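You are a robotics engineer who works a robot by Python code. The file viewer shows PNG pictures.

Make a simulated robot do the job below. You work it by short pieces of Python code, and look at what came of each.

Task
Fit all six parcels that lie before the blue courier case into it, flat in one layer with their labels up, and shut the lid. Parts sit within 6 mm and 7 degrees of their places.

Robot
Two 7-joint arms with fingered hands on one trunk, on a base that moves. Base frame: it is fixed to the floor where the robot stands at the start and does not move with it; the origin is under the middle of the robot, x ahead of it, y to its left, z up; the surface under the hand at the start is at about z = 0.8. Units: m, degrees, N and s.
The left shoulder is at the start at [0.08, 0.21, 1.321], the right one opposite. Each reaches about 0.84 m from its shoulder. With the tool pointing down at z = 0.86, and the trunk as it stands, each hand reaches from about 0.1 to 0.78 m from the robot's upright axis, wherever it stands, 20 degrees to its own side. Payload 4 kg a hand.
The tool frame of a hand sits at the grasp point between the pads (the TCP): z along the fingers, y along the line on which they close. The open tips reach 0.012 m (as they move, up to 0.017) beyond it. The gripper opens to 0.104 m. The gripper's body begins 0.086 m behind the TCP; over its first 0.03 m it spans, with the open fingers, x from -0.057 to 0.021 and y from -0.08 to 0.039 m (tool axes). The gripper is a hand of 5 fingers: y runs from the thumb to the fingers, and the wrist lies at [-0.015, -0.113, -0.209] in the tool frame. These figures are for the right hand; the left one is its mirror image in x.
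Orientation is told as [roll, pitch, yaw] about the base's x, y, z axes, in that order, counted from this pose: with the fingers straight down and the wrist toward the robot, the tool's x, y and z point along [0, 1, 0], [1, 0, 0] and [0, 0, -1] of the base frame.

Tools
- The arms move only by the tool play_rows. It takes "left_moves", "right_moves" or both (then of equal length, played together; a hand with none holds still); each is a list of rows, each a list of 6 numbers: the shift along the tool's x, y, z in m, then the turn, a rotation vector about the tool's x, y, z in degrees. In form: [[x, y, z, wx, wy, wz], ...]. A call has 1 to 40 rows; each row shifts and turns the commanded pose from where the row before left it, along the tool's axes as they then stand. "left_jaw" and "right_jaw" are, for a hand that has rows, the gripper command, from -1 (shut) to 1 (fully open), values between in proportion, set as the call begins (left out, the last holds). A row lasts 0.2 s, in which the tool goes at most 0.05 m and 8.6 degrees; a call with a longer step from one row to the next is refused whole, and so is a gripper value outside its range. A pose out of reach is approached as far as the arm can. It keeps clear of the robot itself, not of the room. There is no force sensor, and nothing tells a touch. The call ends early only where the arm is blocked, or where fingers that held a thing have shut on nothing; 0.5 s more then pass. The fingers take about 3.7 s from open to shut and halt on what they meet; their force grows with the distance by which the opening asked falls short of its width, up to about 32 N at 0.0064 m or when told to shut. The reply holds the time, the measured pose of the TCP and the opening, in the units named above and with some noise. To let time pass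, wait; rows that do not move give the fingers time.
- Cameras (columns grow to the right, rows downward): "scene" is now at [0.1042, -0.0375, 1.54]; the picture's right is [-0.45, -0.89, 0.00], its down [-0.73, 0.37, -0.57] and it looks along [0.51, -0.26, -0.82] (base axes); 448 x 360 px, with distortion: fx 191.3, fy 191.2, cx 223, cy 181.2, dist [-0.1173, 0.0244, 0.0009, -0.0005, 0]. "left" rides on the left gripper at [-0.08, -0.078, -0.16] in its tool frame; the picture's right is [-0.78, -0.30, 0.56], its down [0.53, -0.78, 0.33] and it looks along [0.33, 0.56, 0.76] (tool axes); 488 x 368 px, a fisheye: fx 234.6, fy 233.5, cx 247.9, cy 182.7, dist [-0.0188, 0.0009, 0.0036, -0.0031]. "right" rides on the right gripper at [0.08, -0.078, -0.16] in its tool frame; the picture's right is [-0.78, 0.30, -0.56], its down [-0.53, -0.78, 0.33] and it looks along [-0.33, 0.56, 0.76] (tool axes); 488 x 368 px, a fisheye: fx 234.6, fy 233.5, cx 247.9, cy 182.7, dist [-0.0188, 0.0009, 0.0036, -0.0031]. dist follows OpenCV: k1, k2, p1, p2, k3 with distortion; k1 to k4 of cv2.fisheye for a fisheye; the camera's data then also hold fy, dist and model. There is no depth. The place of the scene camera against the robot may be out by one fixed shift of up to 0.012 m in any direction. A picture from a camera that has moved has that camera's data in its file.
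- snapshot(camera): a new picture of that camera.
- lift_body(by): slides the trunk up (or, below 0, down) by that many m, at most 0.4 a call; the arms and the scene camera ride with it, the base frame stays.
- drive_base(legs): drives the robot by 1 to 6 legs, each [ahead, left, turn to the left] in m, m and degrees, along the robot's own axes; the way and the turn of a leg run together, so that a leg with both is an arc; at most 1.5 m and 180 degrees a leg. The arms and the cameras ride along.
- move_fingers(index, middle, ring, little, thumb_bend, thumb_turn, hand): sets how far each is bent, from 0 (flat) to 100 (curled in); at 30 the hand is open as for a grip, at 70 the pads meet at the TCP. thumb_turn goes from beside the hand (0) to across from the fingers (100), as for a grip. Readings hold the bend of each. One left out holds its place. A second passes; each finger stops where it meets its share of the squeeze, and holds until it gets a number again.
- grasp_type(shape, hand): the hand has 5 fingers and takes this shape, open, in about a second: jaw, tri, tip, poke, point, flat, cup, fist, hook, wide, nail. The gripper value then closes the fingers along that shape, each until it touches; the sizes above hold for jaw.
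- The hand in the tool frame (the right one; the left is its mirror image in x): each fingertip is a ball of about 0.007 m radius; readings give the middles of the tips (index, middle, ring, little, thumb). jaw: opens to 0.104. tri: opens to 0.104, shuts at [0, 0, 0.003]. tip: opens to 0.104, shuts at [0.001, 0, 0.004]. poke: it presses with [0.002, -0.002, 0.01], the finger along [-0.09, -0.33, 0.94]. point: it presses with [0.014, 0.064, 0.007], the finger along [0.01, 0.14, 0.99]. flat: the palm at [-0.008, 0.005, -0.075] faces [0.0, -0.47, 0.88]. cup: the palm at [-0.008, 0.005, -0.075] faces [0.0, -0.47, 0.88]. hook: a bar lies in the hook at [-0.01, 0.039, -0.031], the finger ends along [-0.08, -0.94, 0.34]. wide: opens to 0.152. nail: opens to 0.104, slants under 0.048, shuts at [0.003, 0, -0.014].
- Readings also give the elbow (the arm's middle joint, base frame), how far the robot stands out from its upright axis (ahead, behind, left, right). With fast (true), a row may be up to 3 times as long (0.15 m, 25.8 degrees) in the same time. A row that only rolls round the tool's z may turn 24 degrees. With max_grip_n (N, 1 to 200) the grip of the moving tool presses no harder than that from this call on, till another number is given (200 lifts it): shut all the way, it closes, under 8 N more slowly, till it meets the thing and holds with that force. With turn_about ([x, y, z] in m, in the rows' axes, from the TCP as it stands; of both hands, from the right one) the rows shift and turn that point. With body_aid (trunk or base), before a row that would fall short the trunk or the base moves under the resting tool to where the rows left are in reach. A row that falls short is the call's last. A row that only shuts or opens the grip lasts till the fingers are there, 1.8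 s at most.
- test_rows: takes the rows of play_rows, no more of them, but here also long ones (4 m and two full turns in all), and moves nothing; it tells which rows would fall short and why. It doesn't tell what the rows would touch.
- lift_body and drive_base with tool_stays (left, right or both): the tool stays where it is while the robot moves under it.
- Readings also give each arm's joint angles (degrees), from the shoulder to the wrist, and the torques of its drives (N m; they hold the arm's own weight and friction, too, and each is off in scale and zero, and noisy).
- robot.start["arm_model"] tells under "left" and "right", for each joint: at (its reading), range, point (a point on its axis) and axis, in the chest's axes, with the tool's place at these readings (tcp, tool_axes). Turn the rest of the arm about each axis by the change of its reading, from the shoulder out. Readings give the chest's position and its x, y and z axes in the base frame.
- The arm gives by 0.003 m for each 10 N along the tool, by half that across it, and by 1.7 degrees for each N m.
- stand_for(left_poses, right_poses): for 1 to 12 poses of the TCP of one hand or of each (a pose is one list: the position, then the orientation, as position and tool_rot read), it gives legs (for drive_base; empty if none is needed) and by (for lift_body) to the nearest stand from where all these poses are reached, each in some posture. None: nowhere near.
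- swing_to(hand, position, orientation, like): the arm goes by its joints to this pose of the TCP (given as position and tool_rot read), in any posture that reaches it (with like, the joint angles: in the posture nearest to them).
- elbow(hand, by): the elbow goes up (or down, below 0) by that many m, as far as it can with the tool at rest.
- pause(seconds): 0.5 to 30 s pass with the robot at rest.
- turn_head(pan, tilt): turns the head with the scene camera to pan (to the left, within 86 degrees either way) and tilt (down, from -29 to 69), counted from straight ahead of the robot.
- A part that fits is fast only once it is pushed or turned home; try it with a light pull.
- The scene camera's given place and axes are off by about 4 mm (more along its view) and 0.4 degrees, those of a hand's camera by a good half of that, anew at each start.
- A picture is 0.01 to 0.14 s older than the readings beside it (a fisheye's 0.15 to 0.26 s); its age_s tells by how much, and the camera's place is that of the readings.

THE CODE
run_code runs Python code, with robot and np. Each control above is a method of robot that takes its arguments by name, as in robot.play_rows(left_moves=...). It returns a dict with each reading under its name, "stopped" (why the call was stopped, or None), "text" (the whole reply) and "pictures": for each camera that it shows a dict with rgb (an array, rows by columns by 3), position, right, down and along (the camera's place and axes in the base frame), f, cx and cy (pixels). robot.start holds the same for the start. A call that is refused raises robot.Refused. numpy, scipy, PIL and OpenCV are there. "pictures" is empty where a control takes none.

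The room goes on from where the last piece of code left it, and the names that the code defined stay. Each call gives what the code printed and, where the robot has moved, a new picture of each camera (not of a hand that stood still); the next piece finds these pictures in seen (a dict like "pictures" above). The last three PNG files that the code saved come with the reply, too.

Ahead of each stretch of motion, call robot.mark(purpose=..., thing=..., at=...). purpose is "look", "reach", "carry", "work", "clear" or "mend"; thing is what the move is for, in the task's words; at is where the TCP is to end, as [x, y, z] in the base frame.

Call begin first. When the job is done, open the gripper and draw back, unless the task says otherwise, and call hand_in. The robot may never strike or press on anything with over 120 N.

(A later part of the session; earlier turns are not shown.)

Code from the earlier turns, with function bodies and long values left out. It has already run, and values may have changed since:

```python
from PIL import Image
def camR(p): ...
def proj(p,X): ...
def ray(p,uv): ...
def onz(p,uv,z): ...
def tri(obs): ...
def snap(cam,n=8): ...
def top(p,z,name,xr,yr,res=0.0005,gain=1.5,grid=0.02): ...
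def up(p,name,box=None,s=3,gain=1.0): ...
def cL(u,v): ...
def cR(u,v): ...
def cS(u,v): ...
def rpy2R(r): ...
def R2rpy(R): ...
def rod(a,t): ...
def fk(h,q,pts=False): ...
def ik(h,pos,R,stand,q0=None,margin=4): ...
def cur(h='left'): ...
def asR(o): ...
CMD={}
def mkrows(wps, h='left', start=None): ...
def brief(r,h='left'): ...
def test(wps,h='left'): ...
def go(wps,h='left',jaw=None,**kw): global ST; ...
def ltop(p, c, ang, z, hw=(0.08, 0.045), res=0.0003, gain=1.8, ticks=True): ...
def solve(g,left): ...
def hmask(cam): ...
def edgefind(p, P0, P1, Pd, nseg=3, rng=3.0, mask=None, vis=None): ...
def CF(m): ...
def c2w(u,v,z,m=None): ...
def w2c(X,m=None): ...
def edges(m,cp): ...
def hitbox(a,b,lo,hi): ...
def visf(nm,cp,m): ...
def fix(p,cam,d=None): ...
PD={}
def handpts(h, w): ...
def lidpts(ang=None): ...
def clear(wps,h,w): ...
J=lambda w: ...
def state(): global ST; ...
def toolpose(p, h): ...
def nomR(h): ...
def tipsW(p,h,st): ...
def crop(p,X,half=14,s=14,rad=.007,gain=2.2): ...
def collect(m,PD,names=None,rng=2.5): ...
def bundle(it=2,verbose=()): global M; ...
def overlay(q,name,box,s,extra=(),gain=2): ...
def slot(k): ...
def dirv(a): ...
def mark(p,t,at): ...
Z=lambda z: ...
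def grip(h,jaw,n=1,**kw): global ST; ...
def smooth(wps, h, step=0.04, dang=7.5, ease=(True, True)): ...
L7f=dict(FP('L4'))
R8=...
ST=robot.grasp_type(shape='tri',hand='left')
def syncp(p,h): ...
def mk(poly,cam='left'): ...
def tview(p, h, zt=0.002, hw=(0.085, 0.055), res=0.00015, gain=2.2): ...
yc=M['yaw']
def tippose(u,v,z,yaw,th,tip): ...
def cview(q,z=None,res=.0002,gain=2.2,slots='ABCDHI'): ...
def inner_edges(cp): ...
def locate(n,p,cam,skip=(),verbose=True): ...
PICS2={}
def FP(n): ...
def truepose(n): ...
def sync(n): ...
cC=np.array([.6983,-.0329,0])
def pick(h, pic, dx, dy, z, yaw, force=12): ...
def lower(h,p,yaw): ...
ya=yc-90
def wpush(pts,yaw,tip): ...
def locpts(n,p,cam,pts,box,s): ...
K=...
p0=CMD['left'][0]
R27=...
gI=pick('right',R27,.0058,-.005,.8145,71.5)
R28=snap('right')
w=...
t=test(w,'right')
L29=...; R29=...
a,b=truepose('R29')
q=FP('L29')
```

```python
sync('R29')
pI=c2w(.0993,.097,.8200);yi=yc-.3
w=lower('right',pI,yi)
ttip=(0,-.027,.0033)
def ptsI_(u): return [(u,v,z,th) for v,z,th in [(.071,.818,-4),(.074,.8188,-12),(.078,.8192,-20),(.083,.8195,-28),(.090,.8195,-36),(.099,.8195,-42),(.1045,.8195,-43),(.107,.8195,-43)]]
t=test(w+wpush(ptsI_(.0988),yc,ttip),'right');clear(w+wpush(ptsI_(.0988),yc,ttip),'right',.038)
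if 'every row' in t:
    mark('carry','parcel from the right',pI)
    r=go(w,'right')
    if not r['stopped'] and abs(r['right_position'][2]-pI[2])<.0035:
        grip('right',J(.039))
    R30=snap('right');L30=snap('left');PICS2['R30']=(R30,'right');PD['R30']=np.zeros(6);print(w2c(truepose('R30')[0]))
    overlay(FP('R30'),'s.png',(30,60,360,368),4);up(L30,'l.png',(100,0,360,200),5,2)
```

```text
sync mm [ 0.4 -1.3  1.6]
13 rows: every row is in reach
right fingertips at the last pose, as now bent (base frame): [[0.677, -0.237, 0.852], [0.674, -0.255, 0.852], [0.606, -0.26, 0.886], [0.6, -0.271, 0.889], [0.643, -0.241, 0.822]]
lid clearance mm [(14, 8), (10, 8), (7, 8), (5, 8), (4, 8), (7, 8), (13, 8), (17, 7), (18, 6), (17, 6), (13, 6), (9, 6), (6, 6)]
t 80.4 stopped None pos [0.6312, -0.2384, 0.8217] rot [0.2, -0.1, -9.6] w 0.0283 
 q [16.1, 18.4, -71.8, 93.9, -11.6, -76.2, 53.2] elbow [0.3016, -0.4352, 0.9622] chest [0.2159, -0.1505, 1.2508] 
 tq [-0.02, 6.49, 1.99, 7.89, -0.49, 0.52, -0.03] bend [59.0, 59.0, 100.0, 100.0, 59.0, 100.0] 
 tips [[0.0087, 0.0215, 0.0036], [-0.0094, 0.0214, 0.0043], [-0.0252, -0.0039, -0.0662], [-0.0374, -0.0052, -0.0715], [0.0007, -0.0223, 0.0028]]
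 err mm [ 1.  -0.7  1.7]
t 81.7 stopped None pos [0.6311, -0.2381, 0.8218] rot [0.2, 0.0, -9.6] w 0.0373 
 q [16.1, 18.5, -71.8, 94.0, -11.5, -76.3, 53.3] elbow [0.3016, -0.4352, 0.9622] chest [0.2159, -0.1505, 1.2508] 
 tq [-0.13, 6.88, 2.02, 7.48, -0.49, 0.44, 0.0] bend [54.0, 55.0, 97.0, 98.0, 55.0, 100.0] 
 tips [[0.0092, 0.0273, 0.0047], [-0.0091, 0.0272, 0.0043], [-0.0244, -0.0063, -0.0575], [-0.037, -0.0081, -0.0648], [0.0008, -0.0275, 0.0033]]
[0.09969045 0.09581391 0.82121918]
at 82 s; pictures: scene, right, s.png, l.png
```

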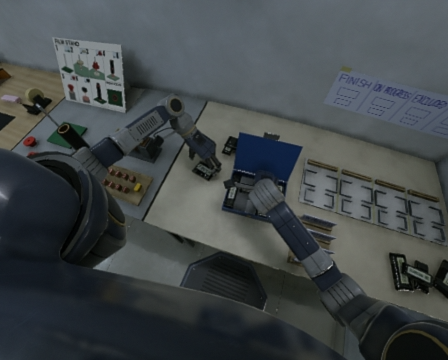

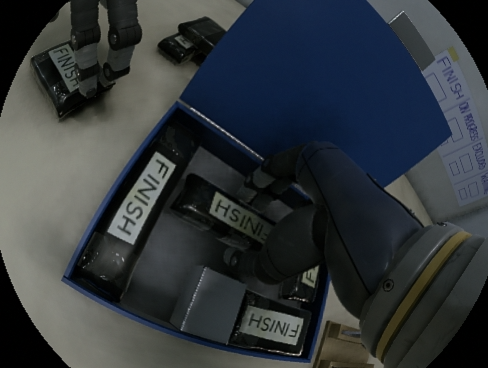

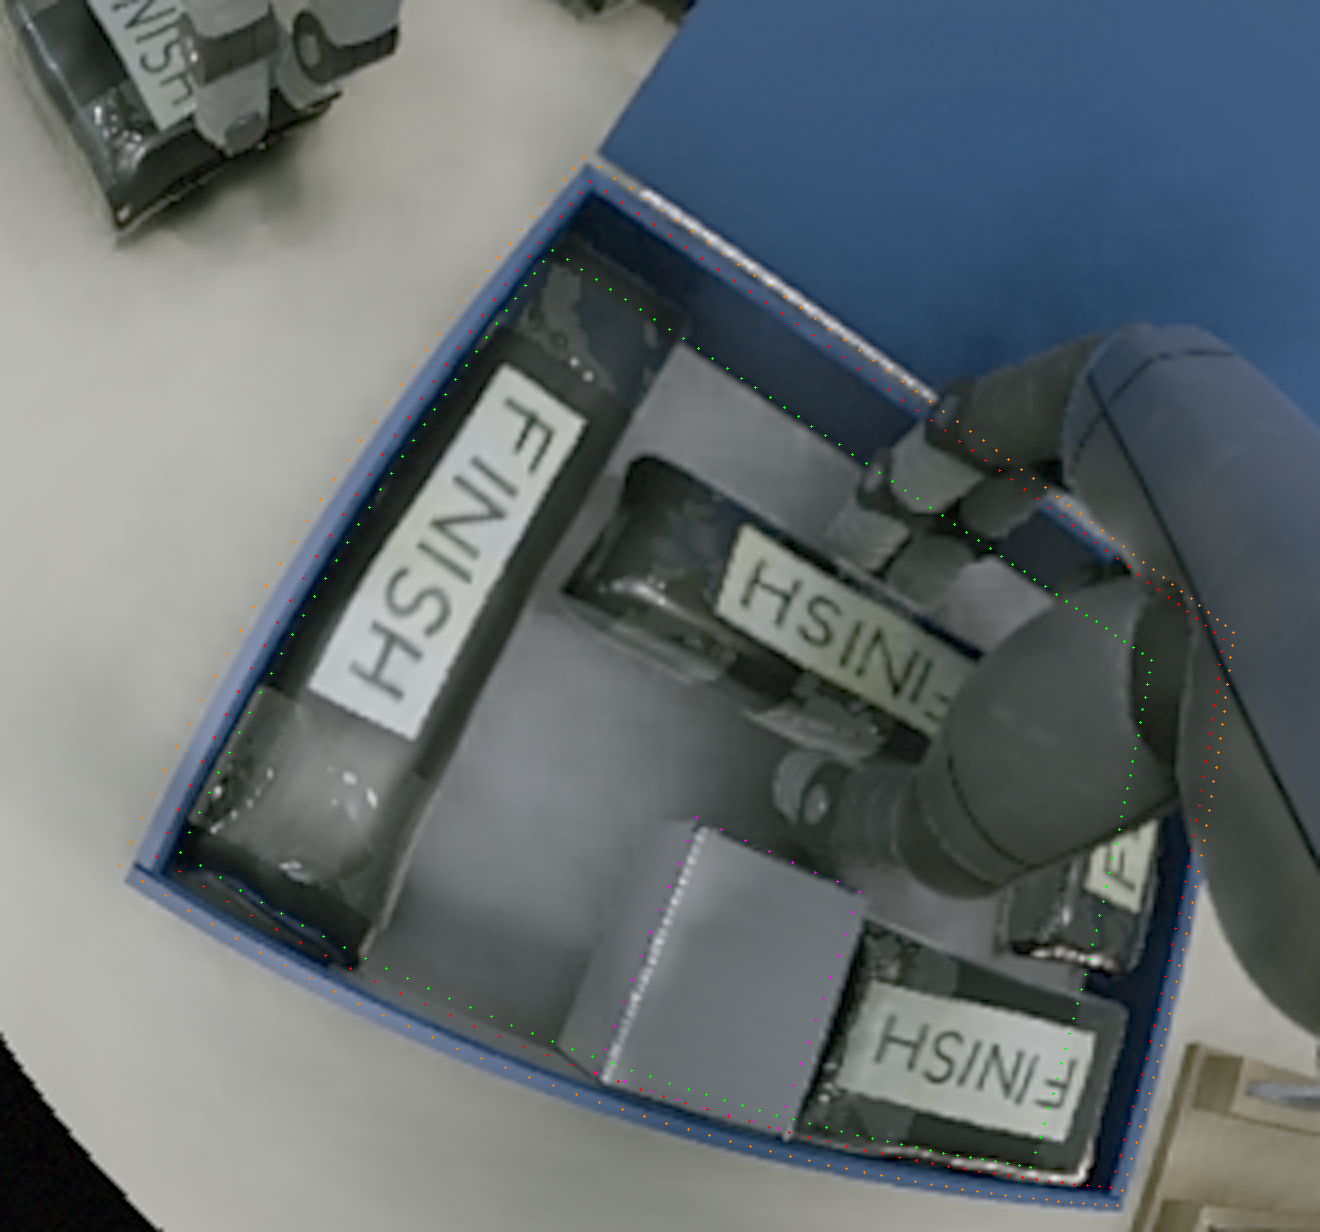

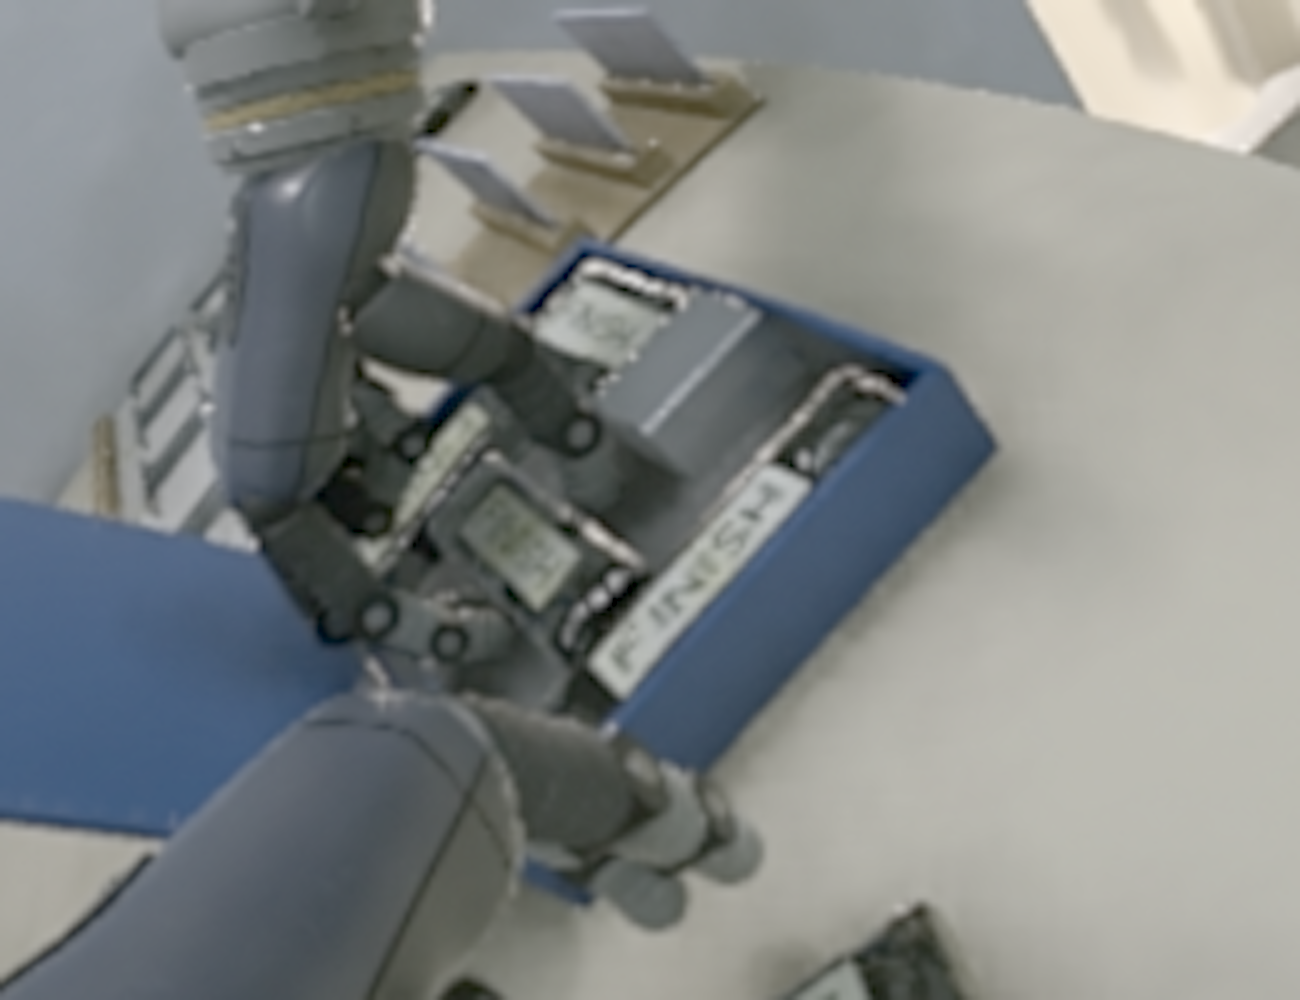

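```python
locpts('R30',R30,'right',[(K['11'],(867,898)),(K['01'],(702,824)),(K['00'],(602,1083)),(K['10'],(788,1139)),(K['FRo'],(1121,1211)),(K['FLo'],(123,880)),(K['BLi'],(594,190))],(30,60),4)
sync('R30');ttip=(0.0008,-.0275,.0033)
uI=w2c(truepose('R30')[0])[0]-.0005
w2=wpush(ptsI_(uI),yc,ttip)
mark('work','parcel from the right',w2[-1][0])
r=go(w2,'right')
R31=snap('right');L31=snap('left');S31=snap('scene');PICS2['R31']=(R31,'right');PD['R31']=np.zeros(6);print(w2c(truepose('R31')[0]),w2c(w2[-1][0]))
overlay(FP('R31'),'s.png',(30,60,360,368),4);up(L31,'l.png',(100,0,360,200),5,2)
PICS2['S31']=(S31,'scene');q=dict(FP('S27'));q['rgb']=S31['rgb'];Image.fromarray(cview(q,res=.0003)).save('r.png')
```

```text
[-0.3  0.5  0.   0.8  0.3  0.  -0.8 -0.5  0.2 -0.2  0.7 -0.4 -0.1 -1. ] TCP in case [0.0982 0.0972 0.8204] [ 0.1  -0.04 -9.54] cmd [0.0993 0.097  0.82  ]
sync mm [0.4 1.1 0.4]
t 83.7 stopped None pos [0.6568, -0.2436, 0.8399] rot [0.0, -43.1, -9.1] w 0.038 
 q [19.4, -14.0, -56.9, 85.1, -103.0, -32.5, 97.7] elbow [0.1574, -0.3449, 0.9609] chest [0.2157, -0.1497, 1.2502] 
 tq [0.43, 0.91, -1.29, 8.61, -0.46, -0.06, -0.05] bend [54.0, 55.0, 95.0, 97.0, 55.0, 100.0] 
 tips [[0.0092, 0.0273, 0.0047], [-0.0091, 0.0272, 0.0043], [-0.0249, -0.007, -0.0561], [-0.0353, -0.0086, -0.0626], [0.0008, -0.0275, 0.0033]]
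 err mm [-1.  -2.2 -0.8]
[0.10145183 0.12564552 0.84114325] [0.09848887 0.12486163 0.84066842]
at 84 s; pictures: scene, right, s.png, l.png, r.png
```

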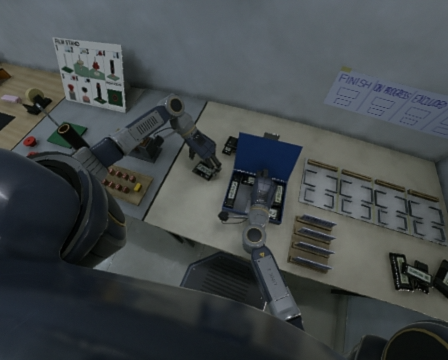

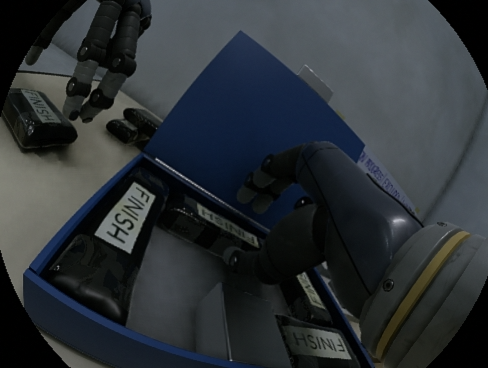

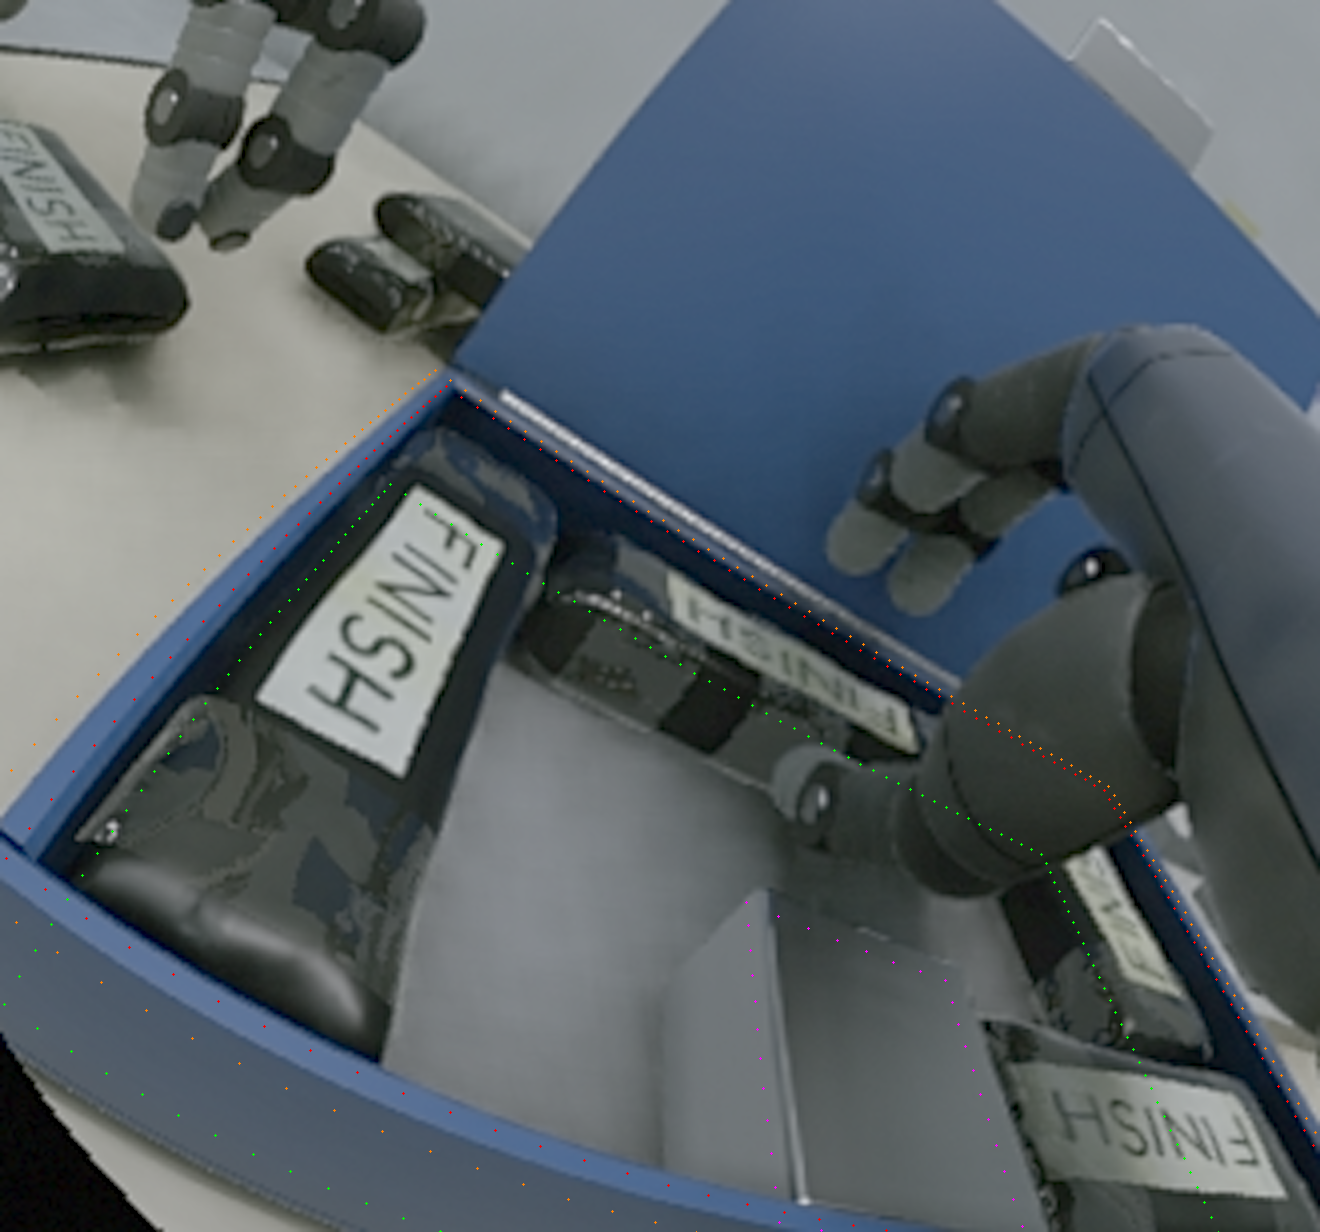

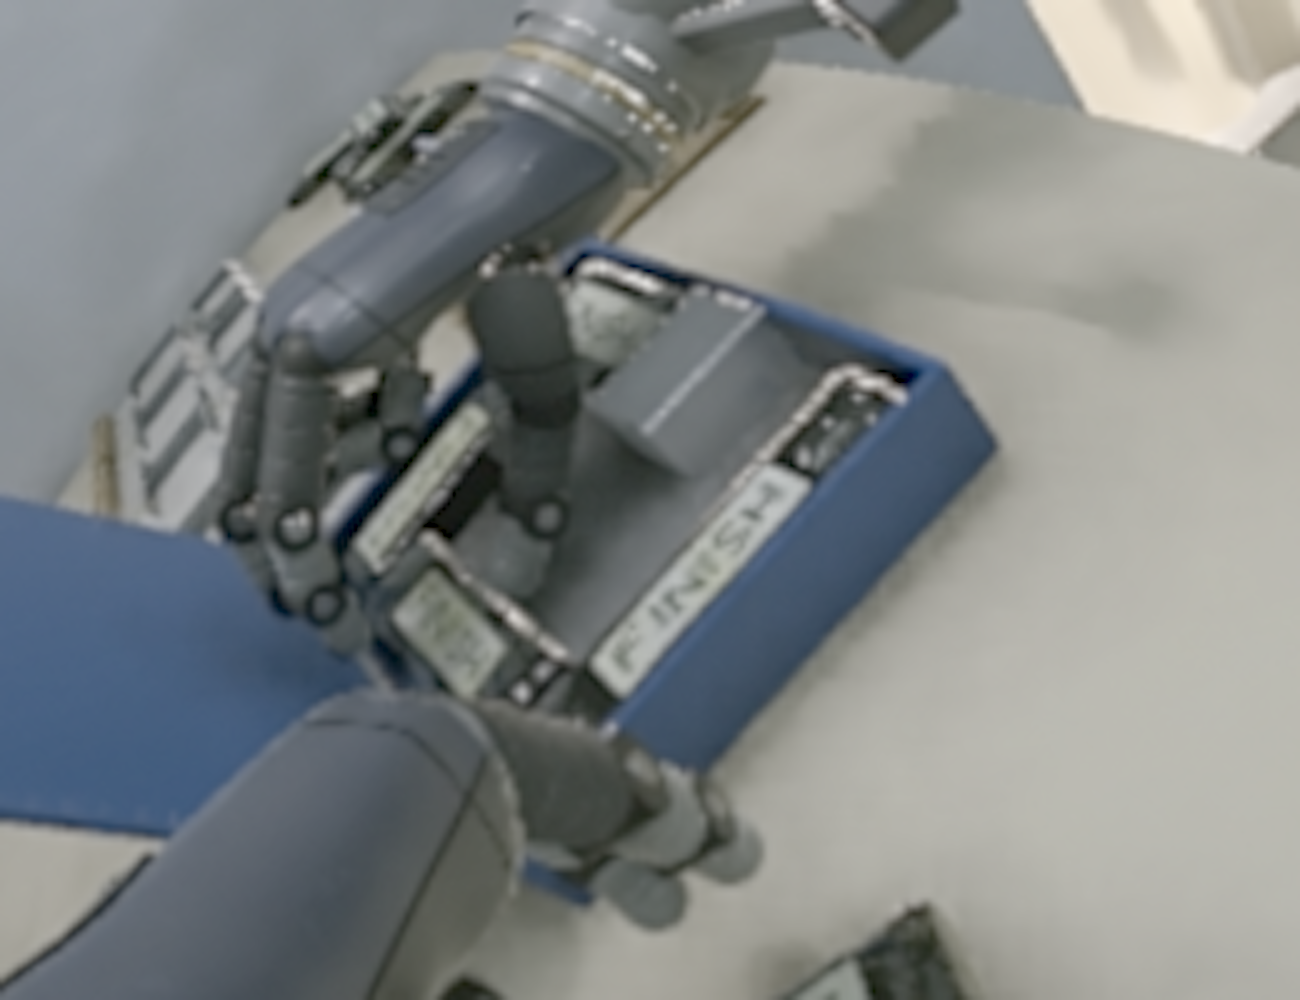

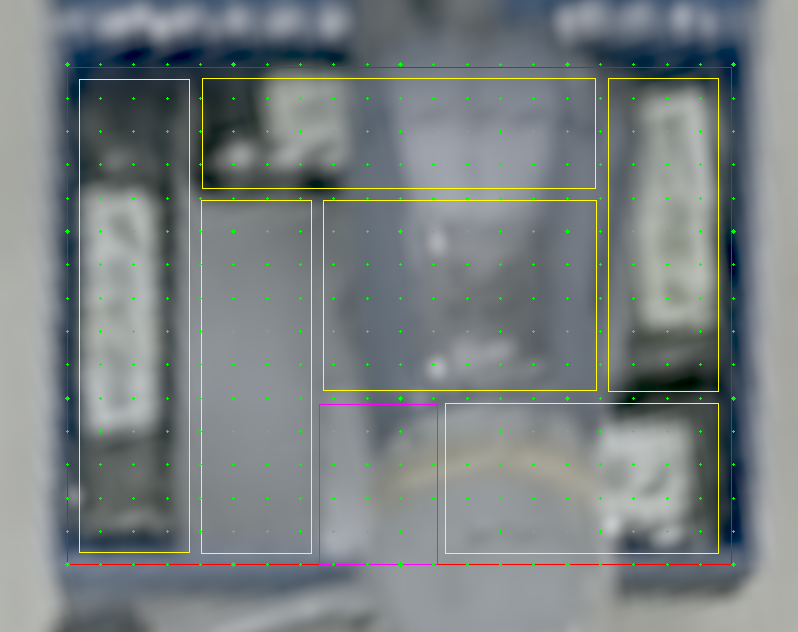

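```python
locpts('R31',R31,'right',[(K['11'],(960,965)),(K['01'],(760,889)),(K['00'],(803,1203)),(K['FLi'],(36,858)),(K['BLi'],(455,390))],(30,60),4)
q0=dict(FP('L29'));q0['rgb']=L30['rgb'];q1=dict(q0);q1['rgb']=L31['rgb']
Image.fromarray(np.vstack([np.hstack([cview(FP('R30'),.8275,.0003),cview(FP('R31'),.8275,.0003)]),np.hstack([cview(q0,.8275,.0003),cview(q1,.8275,.0003)])])).save('r.png')
Image.fromarray(ltop(L7f,(.760,-.3315),-17,.812,(.07,.035),.00015)).save('l.png')
```

```text
[-0.7  1.3  0.7  1.1 -0.5  0.6  0.5 -1.2  0.7 -1. ] TCP in case [0.0994 0.1235 0.8402] [  0.09 -43.06  -9.21] cmd [0.0985 0.1249 0.8407]
at 84 s; pictures: r.png, l.png
```

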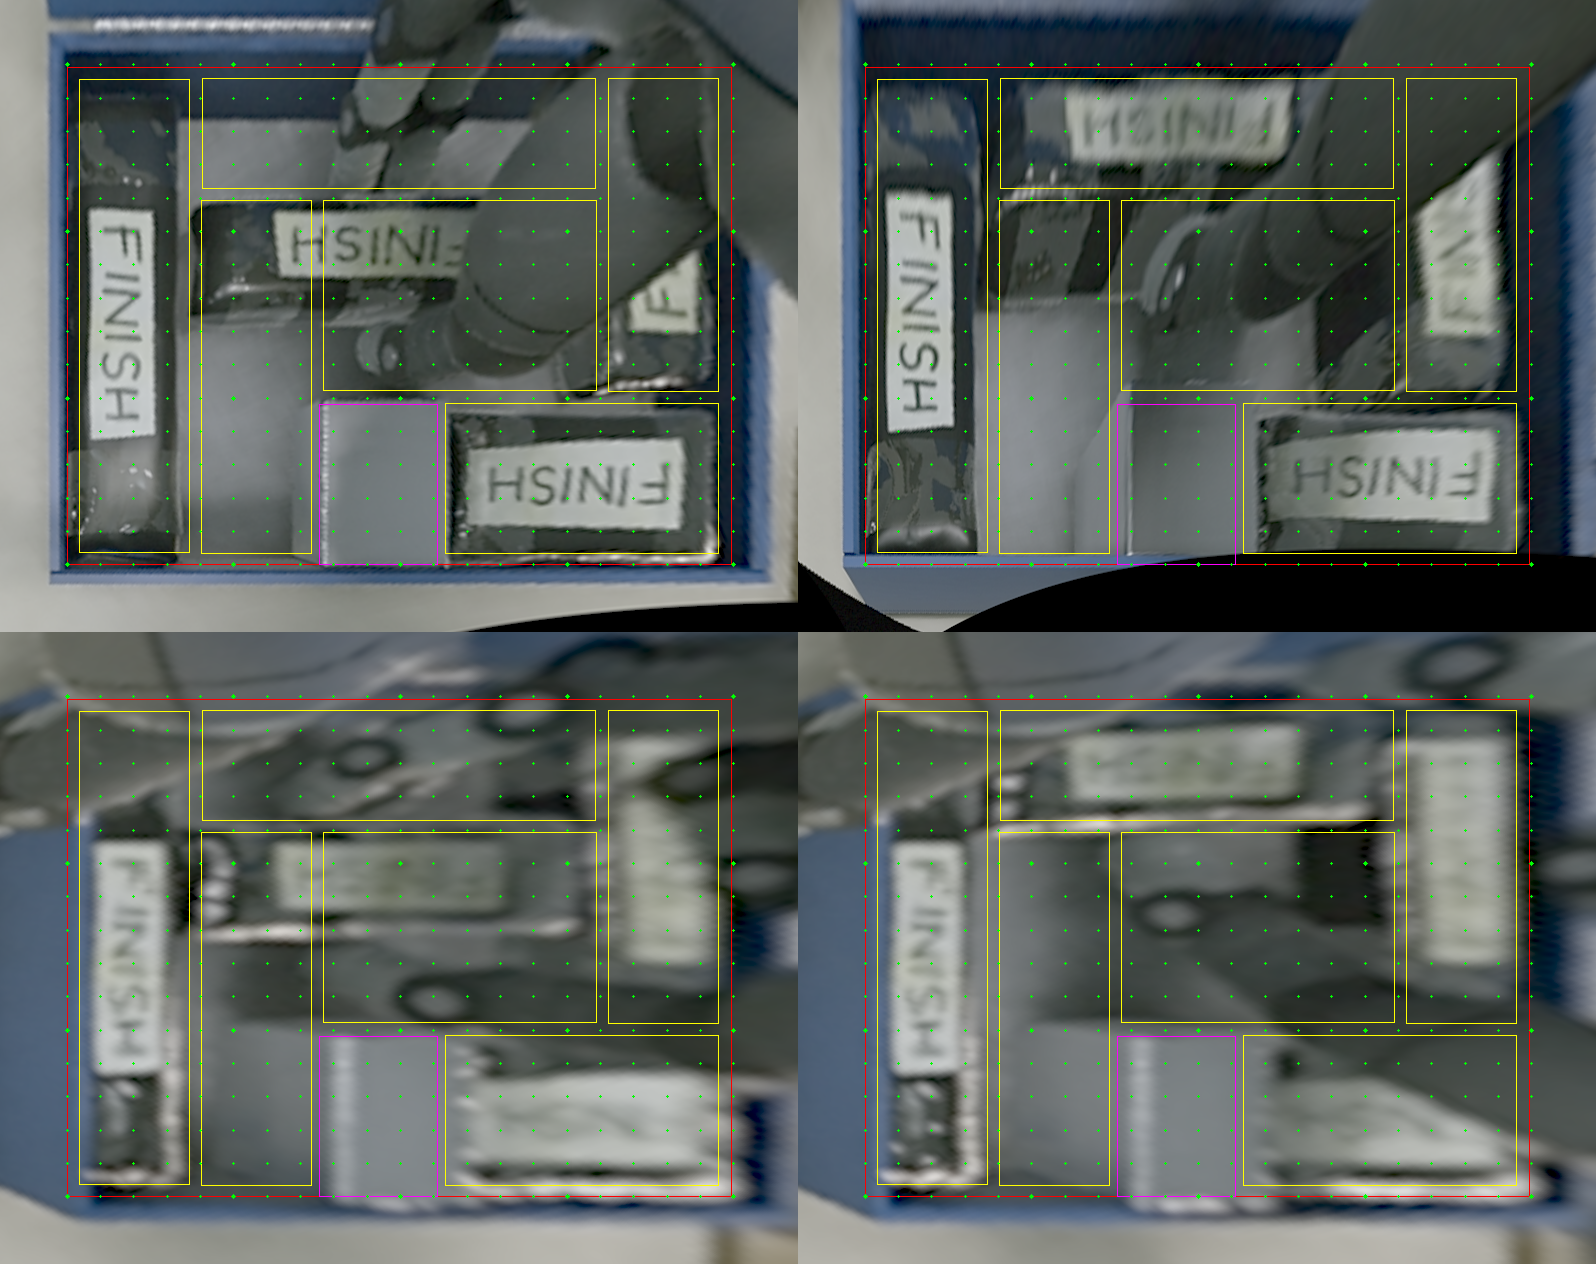

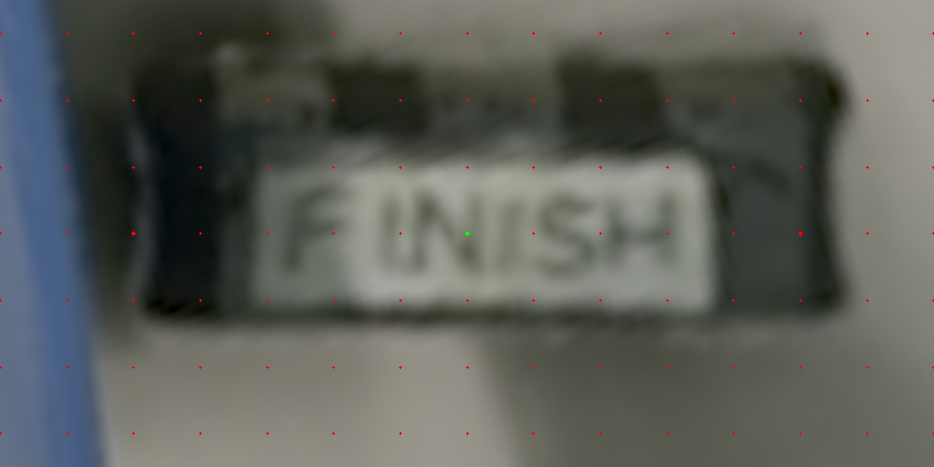

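```python
w2=wpush([(uI-.0015,.1083,.8195,-43),(uI-.002,.1095,.8195,-43)],yc,ttip)
r=go(w2,'right')
p0=CMD['right'][0];cH=np.array([.7652,-.3263,0]);gH=cH+.004*dirv(-16.7)
w=smooth([(p0+Z(.035)-.014*dirv(yc),[0,-36,yc]),(c2w(.19,.085,.905),[0,-12,22]),(c2w(.29,.15,.90),[0,0,56]),(c2w(.265,.24,.878),[0,0,72]),(gH+Z(.85),[0,0,73.3])],'right')
t=test(w+[(gH+Z(.8145),73.3)],'right');clear(w+[(gH+Z(.8145),73.3)],'right',.05)
if 'every row' in t:
    mark('mend','parcel behind the lid',gH+Z(.8145))
    r=go(w,'right',jaw=J(.052))
    R32=snap('right');L32=snap('left');S32=snap('scene')
    a,b=toolpose(R32,'right');print(a,R2rpy(b))
    Image.fromarray(tview(R32,'right',a[2]-.8115,hw=(.085,.04))).save('r.png')
    q1['rgb']=L32['rgb'];locate('S32',S32,'scene',skip=['Li','Ri','Bi'])
    Image.fromarray(np.hstack([cview(q1,.8275,.0003),cview(FP('S32'),res=.0003)])).save('l.png')
```

```text
t 84.6 stopped None pos [0.6605, -0.2427, 0.8402] rot [-0.1, -43.0, -9.1] w 0.038 
 q [20.1, -13.0, -58.8, 84.5, -101.6, -33.6, 97.0] elbow [0.163, -0.3429, 0.963] chest [0.2156, -0.1499, 1.2502] 
 tq [-0.04, 0.79, -1.37, 8.8, -0.53, -0.02, -0.01] bend [54.0, 55.0, 95.0, 97.0, 55.0, 100.0] 
 tips [[0.0092, 0.0273, 0.0047], [-0.0091, 0.0272, 0.0043], [-0.0249, -0.007, -0.0561], [-0.0353, -0.0086, -0.0626], [0.0008, -0.0275, 0.0033]]
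 err mm [-0.1 -2.9 -0.5]
21 rows: every row is in reach
right fingertips at the last pose, as now bent (base frame): [[0.768, -0.301, 0.81], [0.785, -0.308, 0.81], [0.791, -0.344, 0.87], [0.801, -0.348, 0.876], [0.761, -0.357, 0.811]]
lid clearance mm [(7, 0), (19, 0), (30, 6), (39, 6), (45, 6), (49, 6), (50, 7), (49, 7), (44, 7), (36, 7), (32, 8), (36, 8), (34, 2), (20, 3), (20, 4), (33, 22), (30, 25), (23, 31), (16, 34), (12, 37), (18, 37)]
t 89.2 stopped None pos [0.7682, -0.3281, 0.8504] rot [0.2, -0.1, 73.1] w 0.051 
 q [0.4, 51.0, -23.0, 40.3, 53.8, -79.7, -77.9] elbow [0.444, -0.445, 1.0463] chest [0.2167, -0.1497, 1.2501] 
 tq [-0.57, 17.63, 2.02, 7.1, 0.62, 0.22, -0.05] bend [50.0, 50.0, 95.0, 97.0, 50.0, 100.0] 
 tips [[0.0089, 0.0332, 0.004], [-0.0093, 0.0327, 0.0038], [-0.0249, -0.007, -0.0561], [-0.0353, -0.0086, -0.0626], [0.0, -0.0345, 0.0026]]
 err mm [-0.8 -0.7  0.4]
[ 0.7664567  -0.32894501  0.85128786] [ 0.07814917 -0.00263611 73.16398519]
S32 [-1.7  0.3 -0.6] [-0.01 -0.    0.  ] Fi:0.1 Fi:-0.4
at 89 s; pictures: scene, right, r.png, l.png
```

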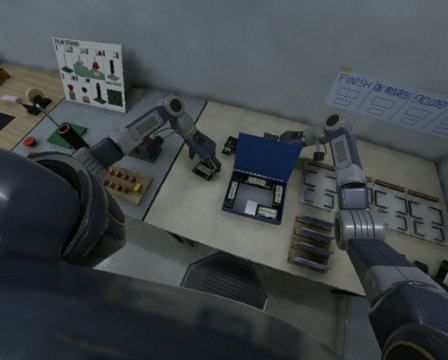

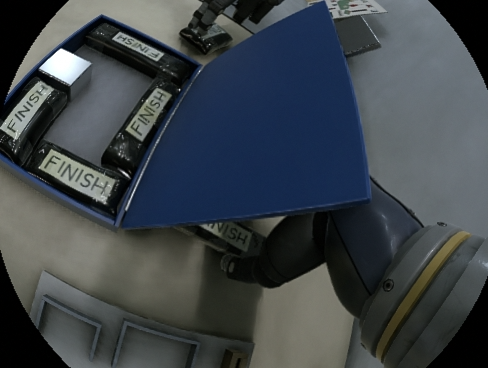

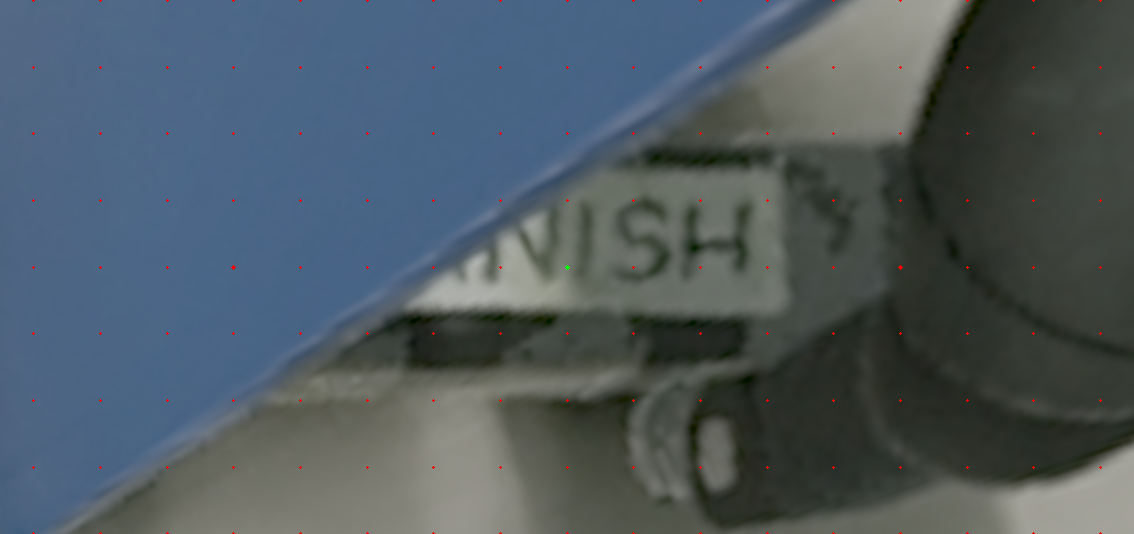

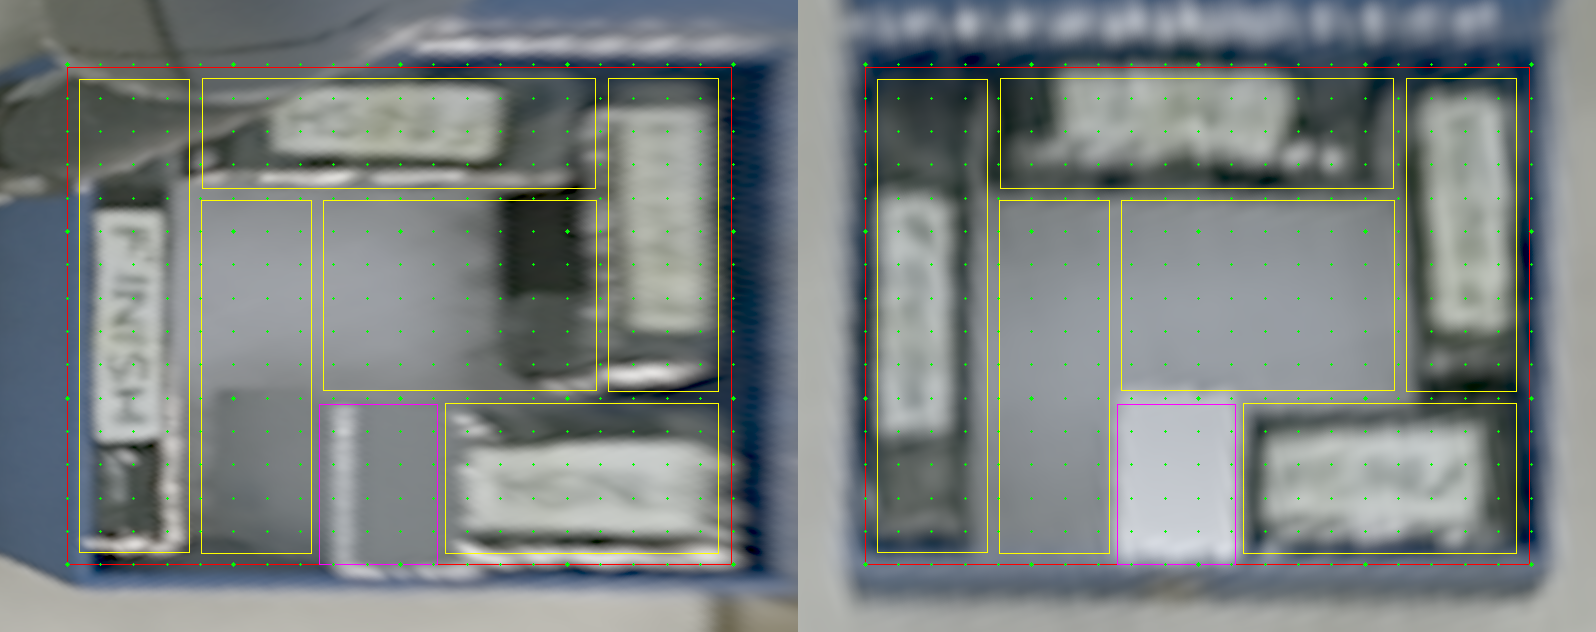

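```python
gH=pick('right',R32,.001,0.,.8148,73.5)
R33=snap('right');print(toolpose(R33,'right')[0])
yh=yc+90;uH,vH=slot('H')
w=smooth([(gH+Z(.028)+[0,-.005,0],73.5),(c2w(.25,.245,.872),75),(c2w(.292,.185,.885),78),(c2w(.25,.09,.89),80),(c2w(.14,.066,.878),[0,-8,yh]),(c2w(uH,vH+.005,.856),[0,-15,yh])],'right',step=.036)
t=test(w,'right');clear(w,'right',.03)
if .024<ST['right_grip_width']<.033 and 'every row' in t and ST['right_position'][2]<.8168:
    mark('carry','parcel from behind the lid',c2w(uH,vH+.005,.832))
    r=go(w,'right')
    R34=snap('right');L34=snap('left');PICS2['R34']=(R34,'right');PD['R34']=np.zeros(6)
    Image.fromarray(np.vstack([tview(p,'right',.003,hw=(.085,.04)) for p in (R33,R34)])).save('l.png')
    overlay(FP('R34'),'s.png',(30,60,360,368),4);up(L34,'r.png',(100,0,360,200),5,2)
```

```text
sync mm [-2.6 -1.5  0.8]
t 90.2 stopped None pos [0.769, -0.3299, 0.8133] rot [0.2, 0.1, 73.8] w 0.051 
 q [-1.2, 51.4, -22.3, 32.1, 54.7, -75.0, -83.9] elbow [0.4514, -0.4356, 1.0497] chest [0.2167, -0.1496, 1.2501] 
 tq [0.47, 17.03, 1.67, 7.67, 0.59, 0.11, 0.07] bend [50.0, 50.0, 95.0, 97.0, 50.0, 100.0] 
 tips [[0.0089, 0.0332, 0.004], [-0.0093, 0.0327, 0.0038], [-0.0249, -0.007, -0.0561], [-0.0353, -0.0086, -0.0626], [0.0, -0.0345, 0.0026]]
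 err mm [ 1.6 -0.7 -1.5]
t 92.1 stopped None pos [0.7695, -0.3298, 0.8135] rot [0.1, 0.0, 73.6] w 0.0266 
 q [-1.3, 51.6, -22.3, 31.9, 54.7, -75.0, -83.9] elbow [0.4531, -0.4365, 1.0471] chest [0.2168, -0.1497, 1.2501] 
 tq [-0.15, 17.51, 1.87, 7.27, 0.63, 0.08, 0.0] bend [61.0, 60.0, 99.0, 100.0, 58.0, 100.0] 
 tips [[0.0104, 0.0181, 0.0053], [-0.0083, 0.0207, 0.0043], [-0.0248, -0.0069, -0.0608], [-0.0359, -0.007, -0.0667], [-0.0012, -0.0256, 0.0032]]
[ 0.76917988 -0.32991004  0.81343913]
17 rows: every row is in reach
right fingertips at the last pose, as now bent (base frame): [[0.597, -0.171, 0.854], [0.616, -0.172, 0.856], [0.625, -0.217, 0.912], [0.636, -0.221, 0.917], [0.602, -0.214, 0.845]]
lid clearance mm [(15, 37), (14, 37), (21, 31), (27, 25), (28, 22), (25, 3), (32, 9), (36, 8), (37, 20), (41, 20), (44, 21), (49, 21), (54, 21), (56, 21), (54, 21), (53, 21), (52, 21)]
t 96.0 stopped None pos [0.6043, -0.1899, 0.8549] rot [0.0, -14.7, 80.9] w 0.0266 
 q [4.7, 18.1, -30.3, 83.9, 57.6, -80.9, -70.2] elbow [0.3037, -0.4115, 0.9592] chest [0.2164, -0.1499, 1.2501] 
 tq [0.06, 8.42, 1.5, 7.45, 0.85, 0.38, -0.03] bend [61.0, 61.0, 100.0, 100.0, 57.0, 100.0] 
 tips [[0.0091, 0.0179, 0.0052], [-0.0096, 0.0193, 0.0029], [-0.0252, -0.0037, -0.0663], [-0.037, -0.0066, -0.0707], [0.0009, -0.0253, 0.0031]]
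 err mm [ 2.5  0.2 -1.1]
at 96 s; pictures: scene, right, l.png, s.png, r.png
```

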